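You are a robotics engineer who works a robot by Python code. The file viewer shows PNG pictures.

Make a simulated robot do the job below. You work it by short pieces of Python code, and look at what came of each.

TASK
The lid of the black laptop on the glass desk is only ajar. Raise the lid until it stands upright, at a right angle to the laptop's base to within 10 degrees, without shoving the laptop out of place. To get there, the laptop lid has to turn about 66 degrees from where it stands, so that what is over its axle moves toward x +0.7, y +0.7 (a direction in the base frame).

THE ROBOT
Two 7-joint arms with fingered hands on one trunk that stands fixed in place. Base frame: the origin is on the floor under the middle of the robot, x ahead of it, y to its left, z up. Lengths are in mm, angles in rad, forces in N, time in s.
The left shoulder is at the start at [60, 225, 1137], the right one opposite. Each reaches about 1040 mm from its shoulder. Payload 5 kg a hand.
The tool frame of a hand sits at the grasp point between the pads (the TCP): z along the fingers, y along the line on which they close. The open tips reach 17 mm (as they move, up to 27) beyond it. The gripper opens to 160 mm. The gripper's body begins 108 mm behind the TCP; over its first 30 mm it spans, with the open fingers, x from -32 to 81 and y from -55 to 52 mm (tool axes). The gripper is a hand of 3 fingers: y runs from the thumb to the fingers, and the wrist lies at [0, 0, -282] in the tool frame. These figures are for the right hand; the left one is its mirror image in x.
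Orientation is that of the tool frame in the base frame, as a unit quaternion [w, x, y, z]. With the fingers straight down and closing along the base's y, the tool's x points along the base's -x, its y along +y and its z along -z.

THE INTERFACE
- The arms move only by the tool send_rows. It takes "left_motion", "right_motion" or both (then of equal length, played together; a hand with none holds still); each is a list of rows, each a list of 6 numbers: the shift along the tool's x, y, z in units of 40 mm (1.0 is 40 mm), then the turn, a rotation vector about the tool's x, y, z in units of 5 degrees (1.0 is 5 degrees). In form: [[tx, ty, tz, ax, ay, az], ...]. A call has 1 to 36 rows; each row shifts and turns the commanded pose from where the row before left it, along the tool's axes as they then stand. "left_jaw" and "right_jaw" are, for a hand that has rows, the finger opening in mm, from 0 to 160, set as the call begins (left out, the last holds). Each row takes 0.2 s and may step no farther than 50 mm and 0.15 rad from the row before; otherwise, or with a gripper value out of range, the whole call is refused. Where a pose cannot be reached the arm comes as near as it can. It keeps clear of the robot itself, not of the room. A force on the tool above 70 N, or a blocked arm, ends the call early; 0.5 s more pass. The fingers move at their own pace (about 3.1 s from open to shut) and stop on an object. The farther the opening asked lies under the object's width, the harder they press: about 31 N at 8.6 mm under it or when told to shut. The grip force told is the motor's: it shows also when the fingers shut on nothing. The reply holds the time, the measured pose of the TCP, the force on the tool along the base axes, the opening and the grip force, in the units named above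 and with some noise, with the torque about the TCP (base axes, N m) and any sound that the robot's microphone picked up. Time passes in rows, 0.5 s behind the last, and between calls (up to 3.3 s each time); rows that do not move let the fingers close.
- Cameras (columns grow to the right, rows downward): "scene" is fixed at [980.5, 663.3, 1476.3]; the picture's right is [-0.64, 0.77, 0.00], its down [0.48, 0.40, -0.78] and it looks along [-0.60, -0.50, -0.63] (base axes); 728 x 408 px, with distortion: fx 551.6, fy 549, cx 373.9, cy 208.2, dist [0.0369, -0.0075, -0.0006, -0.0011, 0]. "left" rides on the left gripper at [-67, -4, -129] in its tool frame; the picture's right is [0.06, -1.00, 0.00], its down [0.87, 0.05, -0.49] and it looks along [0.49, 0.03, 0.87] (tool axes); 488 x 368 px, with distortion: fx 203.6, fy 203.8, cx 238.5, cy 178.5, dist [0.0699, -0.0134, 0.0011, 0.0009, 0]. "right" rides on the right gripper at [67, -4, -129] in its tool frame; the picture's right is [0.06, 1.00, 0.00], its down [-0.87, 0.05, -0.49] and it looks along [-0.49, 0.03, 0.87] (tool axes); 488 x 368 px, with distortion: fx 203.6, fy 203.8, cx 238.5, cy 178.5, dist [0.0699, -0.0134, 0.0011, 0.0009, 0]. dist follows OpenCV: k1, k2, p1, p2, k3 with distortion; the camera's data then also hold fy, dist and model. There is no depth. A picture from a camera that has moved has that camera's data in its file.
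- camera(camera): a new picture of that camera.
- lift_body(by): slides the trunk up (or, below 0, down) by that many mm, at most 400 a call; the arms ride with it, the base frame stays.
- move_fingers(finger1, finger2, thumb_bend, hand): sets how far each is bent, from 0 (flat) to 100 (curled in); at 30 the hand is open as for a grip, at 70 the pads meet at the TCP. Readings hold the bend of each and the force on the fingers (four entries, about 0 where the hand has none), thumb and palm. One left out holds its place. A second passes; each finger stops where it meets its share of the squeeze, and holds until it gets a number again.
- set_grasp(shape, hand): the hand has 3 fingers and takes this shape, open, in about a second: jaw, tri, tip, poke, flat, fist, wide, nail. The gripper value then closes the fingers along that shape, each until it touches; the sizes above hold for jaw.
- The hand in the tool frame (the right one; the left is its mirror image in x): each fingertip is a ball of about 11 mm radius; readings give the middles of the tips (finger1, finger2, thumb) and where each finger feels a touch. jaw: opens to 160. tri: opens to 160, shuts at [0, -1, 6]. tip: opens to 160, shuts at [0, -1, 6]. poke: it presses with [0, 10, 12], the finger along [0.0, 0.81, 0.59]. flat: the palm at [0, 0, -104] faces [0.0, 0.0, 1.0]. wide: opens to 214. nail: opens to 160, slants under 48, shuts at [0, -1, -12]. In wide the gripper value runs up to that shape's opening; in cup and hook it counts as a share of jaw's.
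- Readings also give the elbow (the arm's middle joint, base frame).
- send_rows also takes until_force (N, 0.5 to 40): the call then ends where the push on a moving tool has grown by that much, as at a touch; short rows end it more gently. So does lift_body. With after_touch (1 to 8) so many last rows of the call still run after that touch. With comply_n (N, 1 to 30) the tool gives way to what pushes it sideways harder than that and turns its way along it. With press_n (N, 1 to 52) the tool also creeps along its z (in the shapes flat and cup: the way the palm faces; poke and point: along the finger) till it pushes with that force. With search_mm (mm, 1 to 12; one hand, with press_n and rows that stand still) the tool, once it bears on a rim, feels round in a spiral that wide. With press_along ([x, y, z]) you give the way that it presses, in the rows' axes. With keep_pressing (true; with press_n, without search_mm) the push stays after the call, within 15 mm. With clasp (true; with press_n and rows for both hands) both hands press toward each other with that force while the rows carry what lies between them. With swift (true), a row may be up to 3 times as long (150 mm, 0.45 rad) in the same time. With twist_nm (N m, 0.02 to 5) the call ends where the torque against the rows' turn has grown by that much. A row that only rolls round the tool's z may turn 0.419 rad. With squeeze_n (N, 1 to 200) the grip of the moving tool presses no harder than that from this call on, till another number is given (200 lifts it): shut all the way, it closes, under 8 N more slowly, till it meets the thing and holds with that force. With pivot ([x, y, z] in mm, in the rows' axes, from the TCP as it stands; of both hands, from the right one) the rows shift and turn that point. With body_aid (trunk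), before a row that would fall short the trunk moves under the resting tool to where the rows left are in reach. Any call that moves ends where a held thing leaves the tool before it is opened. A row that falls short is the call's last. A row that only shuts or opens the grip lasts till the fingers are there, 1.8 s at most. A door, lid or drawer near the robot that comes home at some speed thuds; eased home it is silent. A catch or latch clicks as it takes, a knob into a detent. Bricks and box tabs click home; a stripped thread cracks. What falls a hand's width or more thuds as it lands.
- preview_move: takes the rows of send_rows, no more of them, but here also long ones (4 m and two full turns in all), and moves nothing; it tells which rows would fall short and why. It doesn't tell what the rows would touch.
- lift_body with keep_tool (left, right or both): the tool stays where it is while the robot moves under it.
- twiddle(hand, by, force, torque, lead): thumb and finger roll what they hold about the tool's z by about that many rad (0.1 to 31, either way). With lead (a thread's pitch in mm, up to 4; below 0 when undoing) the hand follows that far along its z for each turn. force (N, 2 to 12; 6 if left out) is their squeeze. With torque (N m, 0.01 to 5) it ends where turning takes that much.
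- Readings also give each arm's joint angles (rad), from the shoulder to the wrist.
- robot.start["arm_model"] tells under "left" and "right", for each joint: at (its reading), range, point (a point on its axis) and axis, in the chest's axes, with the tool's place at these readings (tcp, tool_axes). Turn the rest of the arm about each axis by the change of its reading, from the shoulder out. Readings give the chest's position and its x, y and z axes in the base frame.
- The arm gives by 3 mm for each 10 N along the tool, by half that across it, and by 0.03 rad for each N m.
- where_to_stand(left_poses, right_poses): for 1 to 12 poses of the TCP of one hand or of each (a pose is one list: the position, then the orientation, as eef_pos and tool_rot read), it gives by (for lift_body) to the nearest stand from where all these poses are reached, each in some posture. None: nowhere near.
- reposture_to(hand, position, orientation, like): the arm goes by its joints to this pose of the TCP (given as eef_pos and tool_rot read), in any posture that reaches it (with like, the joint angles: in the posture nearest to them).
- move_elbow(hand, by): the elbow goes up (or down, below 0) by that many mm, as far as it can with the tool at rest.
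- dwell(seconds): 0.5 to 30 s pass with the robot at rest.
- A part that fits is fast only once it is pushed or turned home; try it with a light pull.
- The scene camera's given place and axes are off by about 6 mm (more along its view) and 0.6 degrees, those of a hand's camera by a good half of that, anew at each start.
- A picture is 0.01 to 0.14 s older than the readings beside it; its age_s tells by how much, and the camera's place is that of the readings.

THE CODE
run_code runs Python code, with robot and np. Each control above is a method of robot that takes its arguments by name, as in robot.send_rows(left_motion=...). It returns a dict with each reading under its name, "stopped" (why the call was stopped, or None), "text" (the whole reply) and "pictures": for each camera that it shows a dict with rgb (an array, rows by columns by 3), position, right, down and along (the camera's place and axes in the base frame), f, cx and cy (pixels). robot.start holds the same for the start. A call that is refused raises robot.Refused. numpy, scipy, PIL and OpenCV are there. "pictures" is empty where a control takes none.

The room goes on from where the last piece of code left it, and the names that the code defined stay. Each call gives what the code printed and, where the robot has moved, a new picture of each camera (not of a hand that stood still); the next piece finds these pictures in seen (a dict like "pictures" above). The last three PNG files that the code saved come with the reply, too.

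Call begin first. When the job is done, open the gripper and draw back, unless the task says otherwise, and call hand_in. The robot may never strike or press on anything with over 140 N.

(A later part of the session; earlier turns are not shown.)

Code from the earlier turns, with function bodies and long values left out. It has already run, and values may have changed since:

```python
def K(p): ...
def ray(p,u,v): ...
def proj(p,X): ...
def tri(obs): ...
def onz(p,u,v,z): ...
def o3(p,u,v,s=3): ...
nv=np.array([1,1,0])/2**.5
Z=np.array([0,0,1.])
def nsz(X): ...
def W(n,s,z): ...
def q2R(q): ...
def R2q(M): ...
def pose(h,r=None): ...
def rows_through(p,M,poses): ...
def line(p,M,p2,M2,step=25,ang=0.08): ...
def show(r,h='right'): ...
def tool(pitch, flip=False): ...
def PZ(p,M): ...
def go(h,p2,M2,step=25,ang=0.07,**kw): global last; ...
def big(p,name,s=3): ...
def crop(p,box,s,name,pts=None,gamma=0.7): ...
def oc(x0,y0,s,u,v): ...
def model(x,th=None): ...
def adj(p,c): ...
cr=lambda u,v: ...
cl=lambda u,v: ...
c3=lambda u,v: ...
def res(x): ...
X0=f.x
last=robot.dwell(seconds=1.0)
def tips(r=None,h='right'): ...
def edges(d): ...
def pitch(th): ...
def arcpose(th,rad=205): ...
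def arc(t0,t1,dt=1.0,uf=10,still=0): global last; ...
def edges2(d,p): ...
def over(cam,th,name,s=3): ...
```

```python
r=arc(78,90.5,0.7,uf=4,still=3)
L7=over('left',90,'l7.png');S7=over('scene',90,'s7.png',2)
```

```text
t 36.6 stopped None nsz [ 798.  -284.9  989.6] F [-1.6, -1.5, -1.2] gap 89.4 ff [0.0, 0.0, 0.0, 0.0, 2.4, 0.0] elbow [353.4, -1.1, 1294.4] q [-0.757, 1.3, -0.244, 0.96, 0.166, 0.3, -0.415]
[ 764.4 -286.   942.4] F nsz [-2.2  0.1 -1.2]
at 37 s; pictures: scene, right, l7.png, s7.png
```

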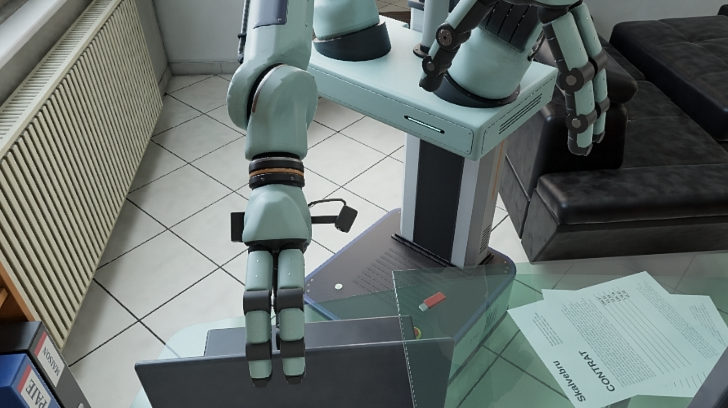

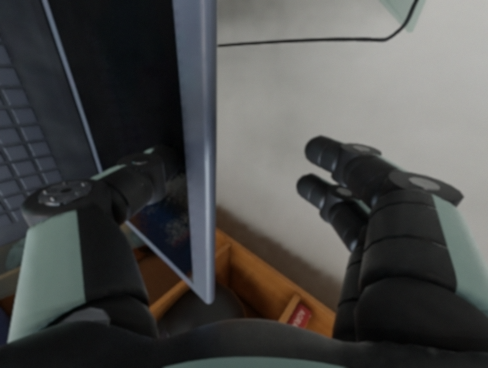

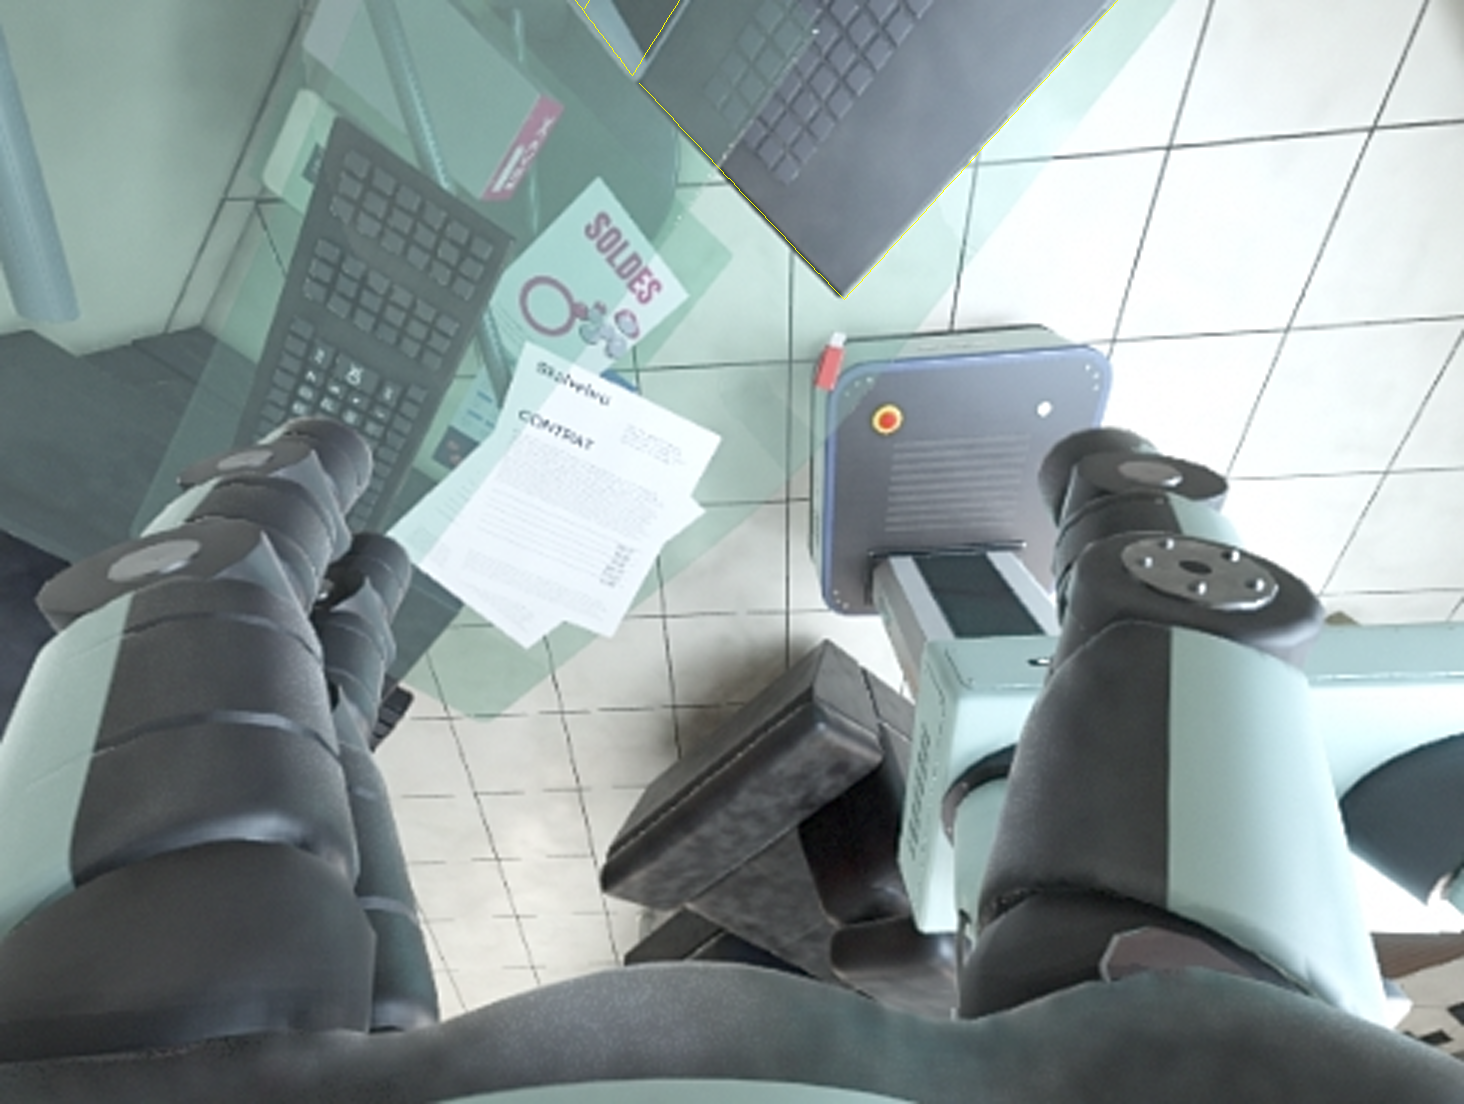

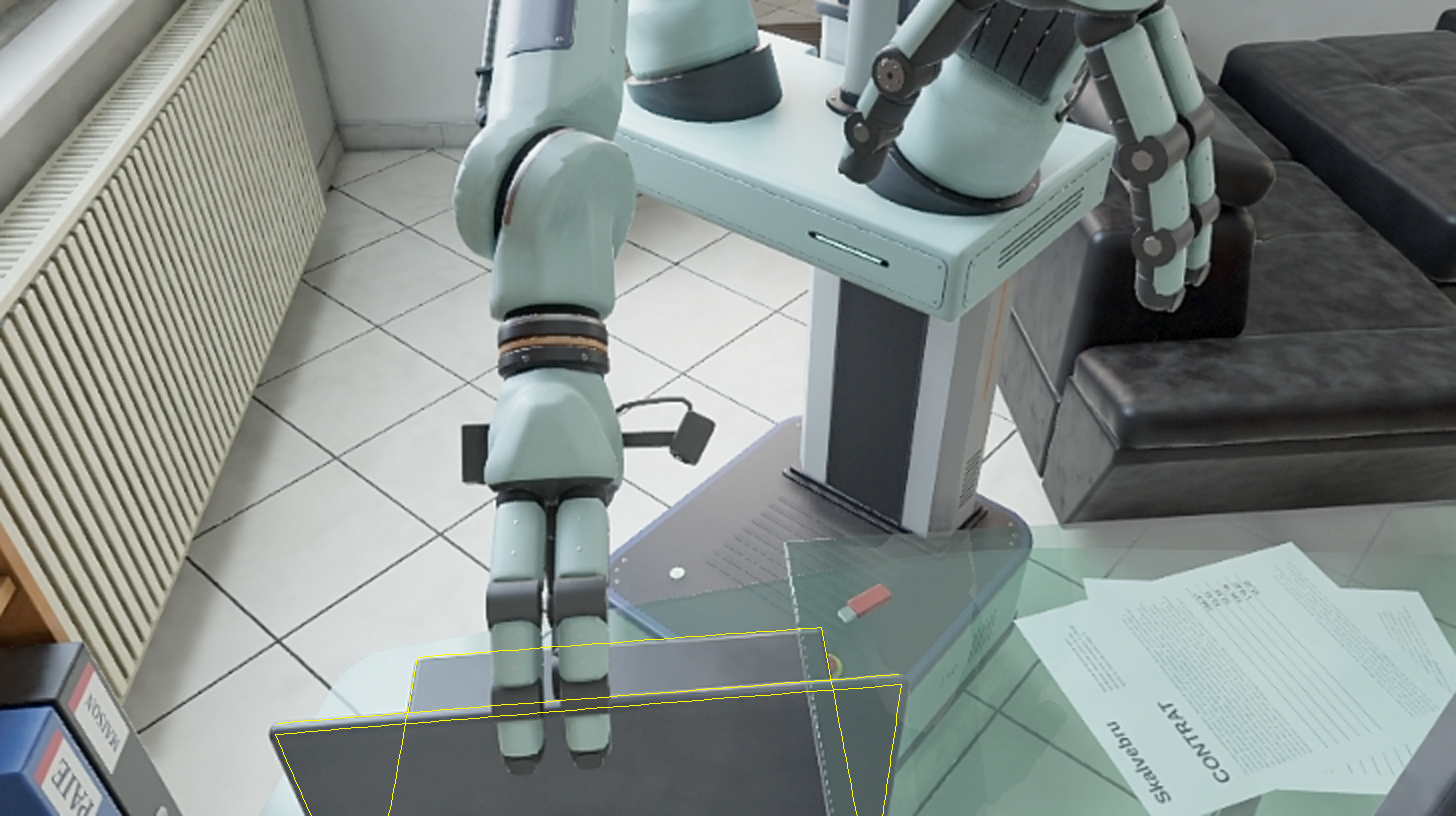

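```python
p,M=pose('right')
r=go('right',p-nv*70+Z*25,M,step=6,ang=0.03,until_force=6)
p,M=pose('right')
r=go('right',W(540,-290,1040),tool(38),step=12,ang=0.03,right_jaw=160)
last=robot.dwell(seconds=5);show(last);print(tips())
V8=over('right',90,'v8.png');L8=over('left',90,'l8.png');S8=over('scene',90,'s8.png',2)
```

```text
t 40.0 stopped None nsz [ 729.9 -286.7 1014.6] F [-0.3, -1.0, -0.3] gap 89.5 ff [0.0, 0.0, 0.0, 0.0, 0.1, 0.1] elbow [331.5, -43.6, 1371.5] q [-0.759, 1.073, -0.187, 1.347, 0.19, 0.101, -0.407]
t 43.7 stopped None nsz [ 539.5 -287.5 1039.6] F [0.4, 0.3, 0.1] gap 160.0 ff [0.1, 0.0, 0.0, 0.1, 0.0, 0.0] elbow [276.3, -172.2, 1473.3] q [-0.665, 0.649, -0.066, 2.087, 0.211, -0.328, -0.325]
t 48.7 stopped None nsz [ 539.7 -287.7 1039.7] F [-0.1, 1.5, 0.9] gap 160.0 ff [0.1, 0.0, 0.1, 0.0, 0.0, 0.1] elbow [276.7, -168.9, 1472.7] q [-0.667, 0.649, -0.068, 2.086, 0.211, -0.326, -0.325]
[[ 600.4 -273.4 1107.7]
 [ 600.3 -302.9 1107.3]
 [ 486.4 -287.2  964.3]]
at 49 s; pictures: scene, right, v8.png, l8.png, s8.png
```

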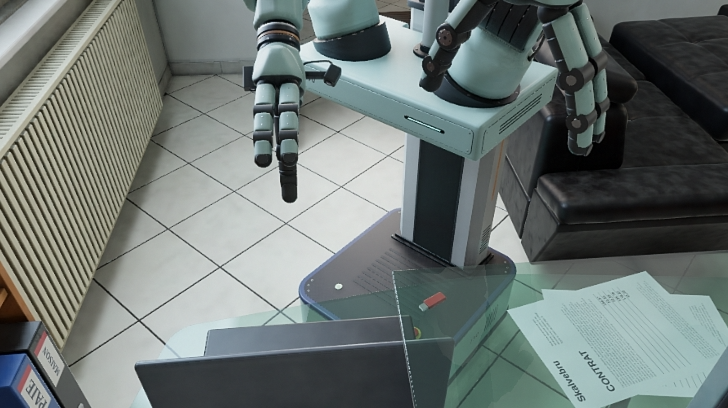

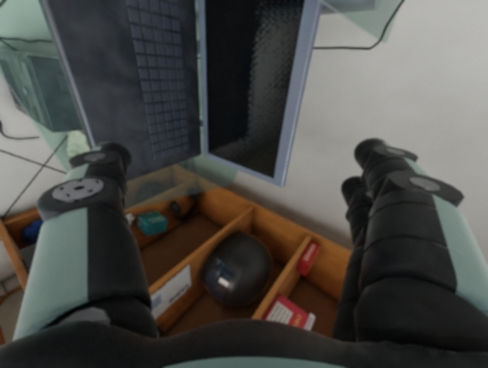

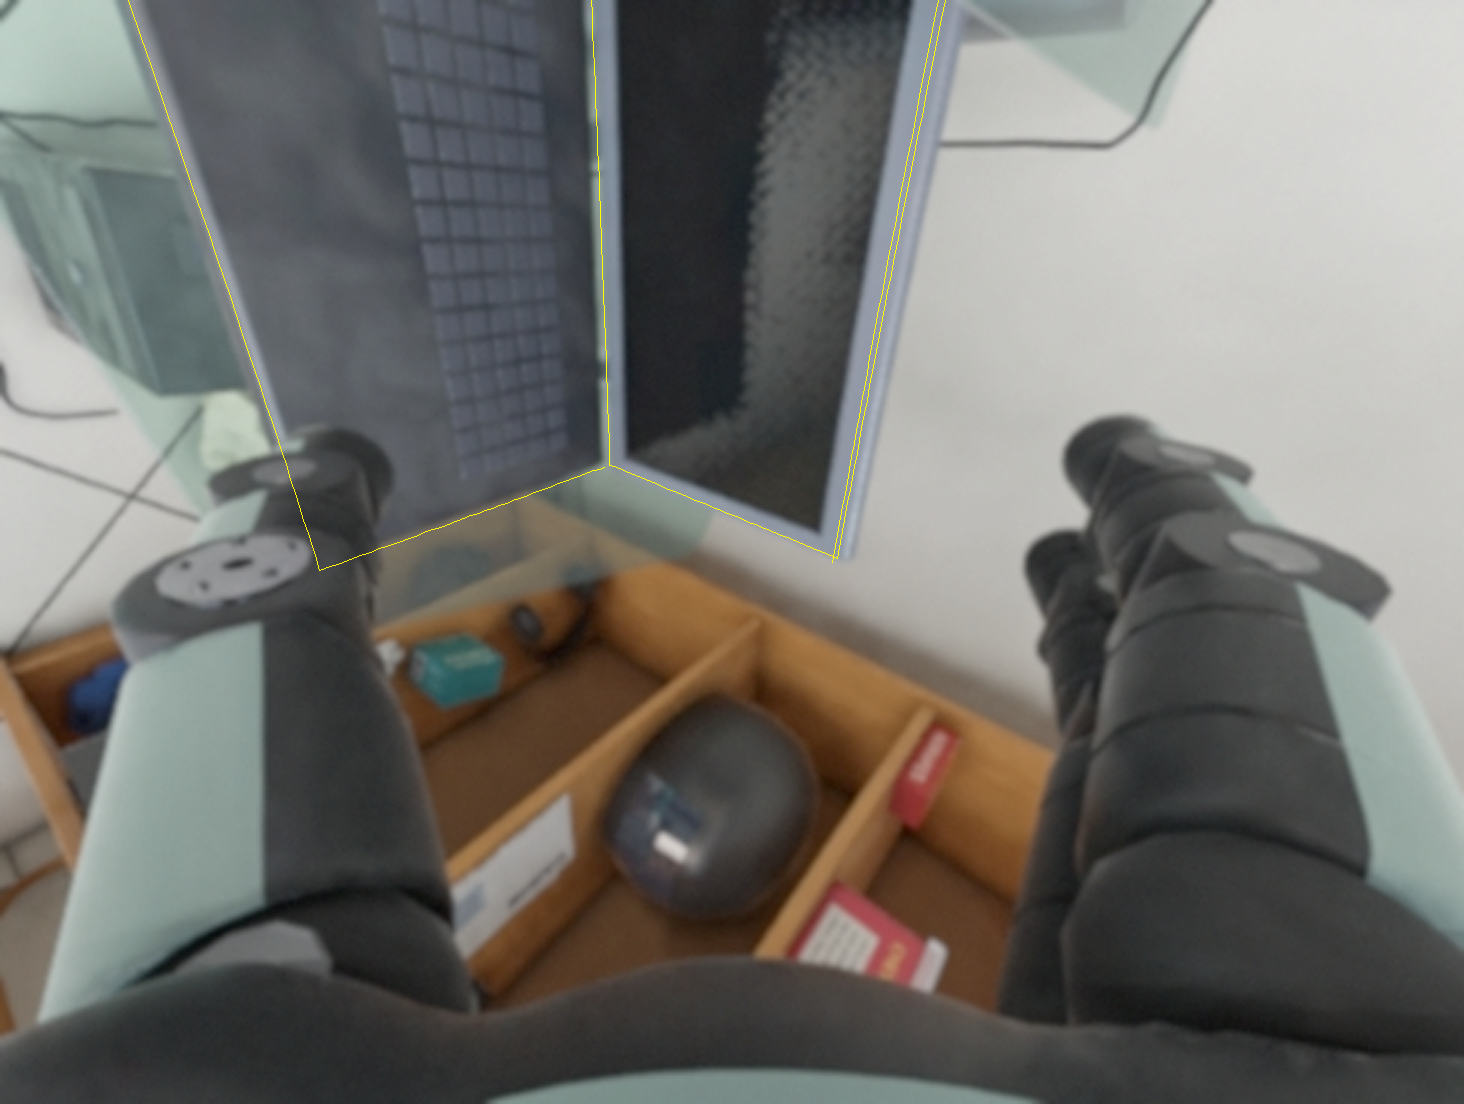

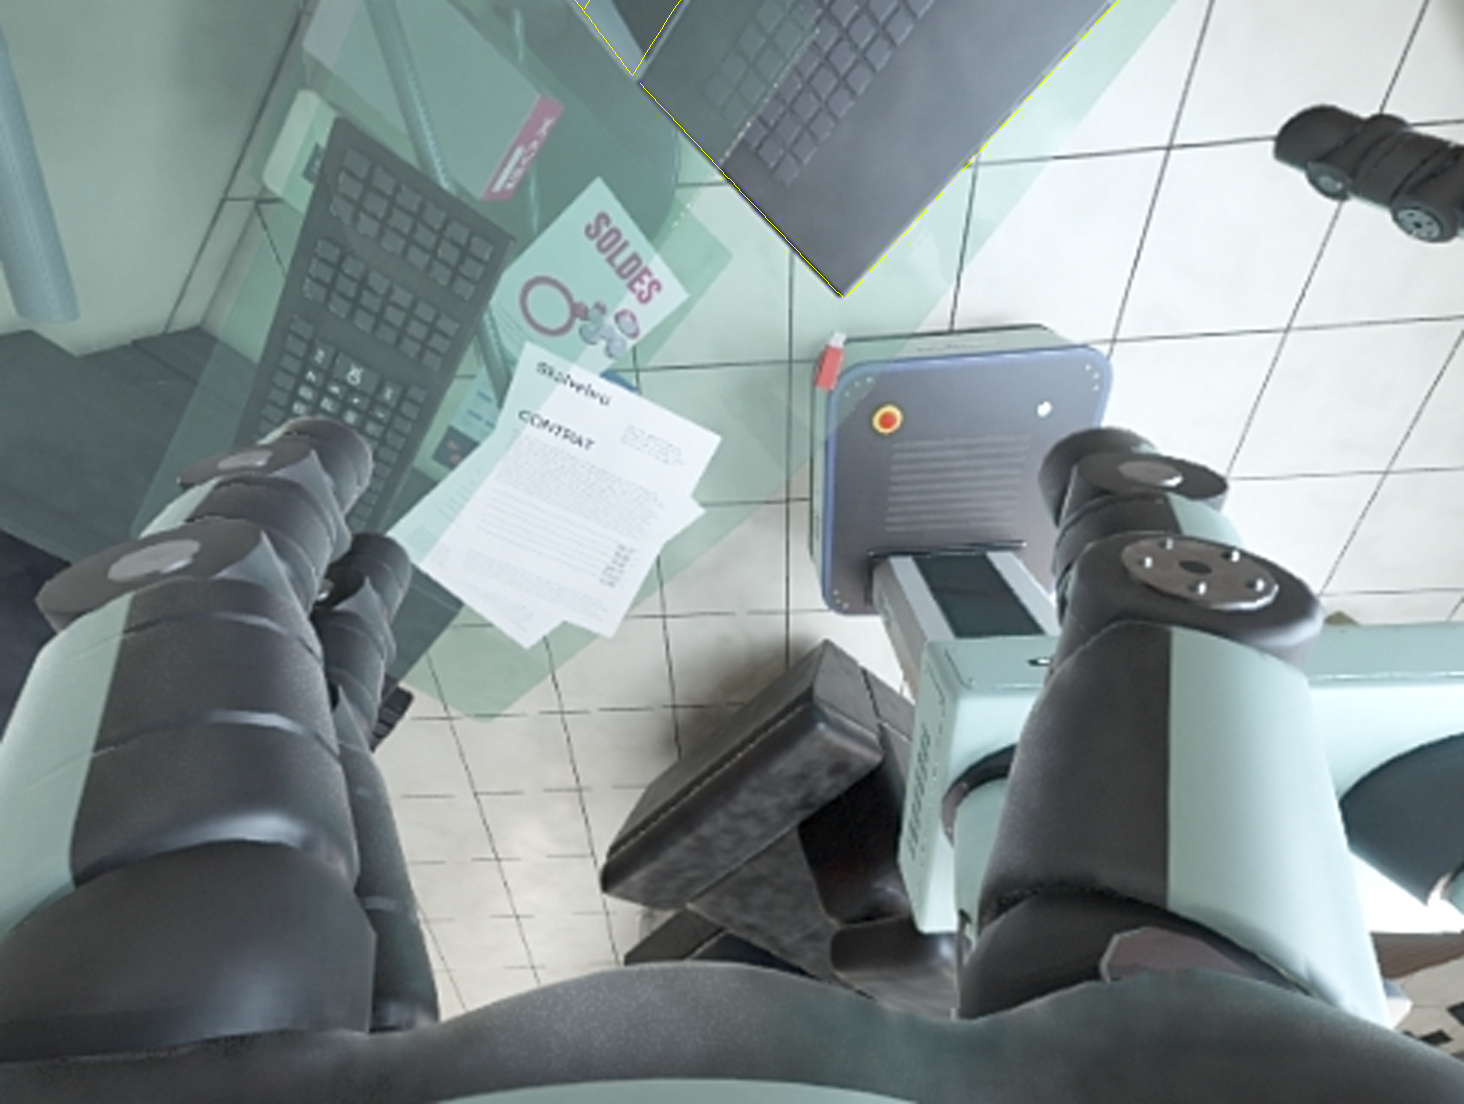

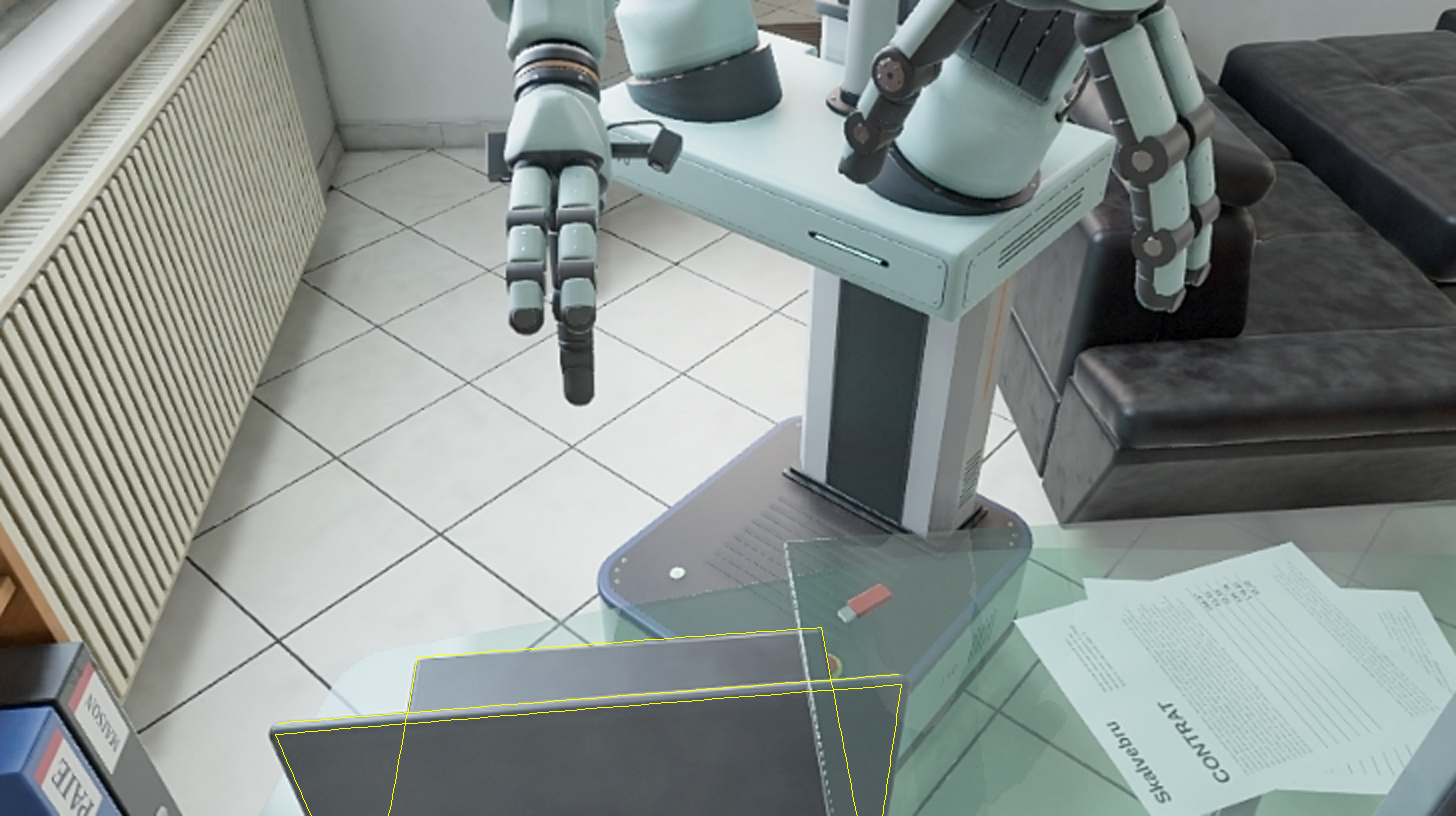

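```python
qV=adj(V8,X0[7:13]);qS=adj(S8,X0[19:25])
X,e=tri([o3(qV,850,560),o3(qS,272,730,2)]);c=nsz(X);print(c,e)
print('lid angle',np.degrees(np.arctan2(c[2]-736,(773.8+3.5)-c[0])))
```

```text
[ 783.8 -438.2  974. ] [0.4, 0.4]
lid angle 91.56755046885691
at 49 s; pictures: none, as the robot has not moved
```

Request:
hand_in()

```text
Handed in.
```

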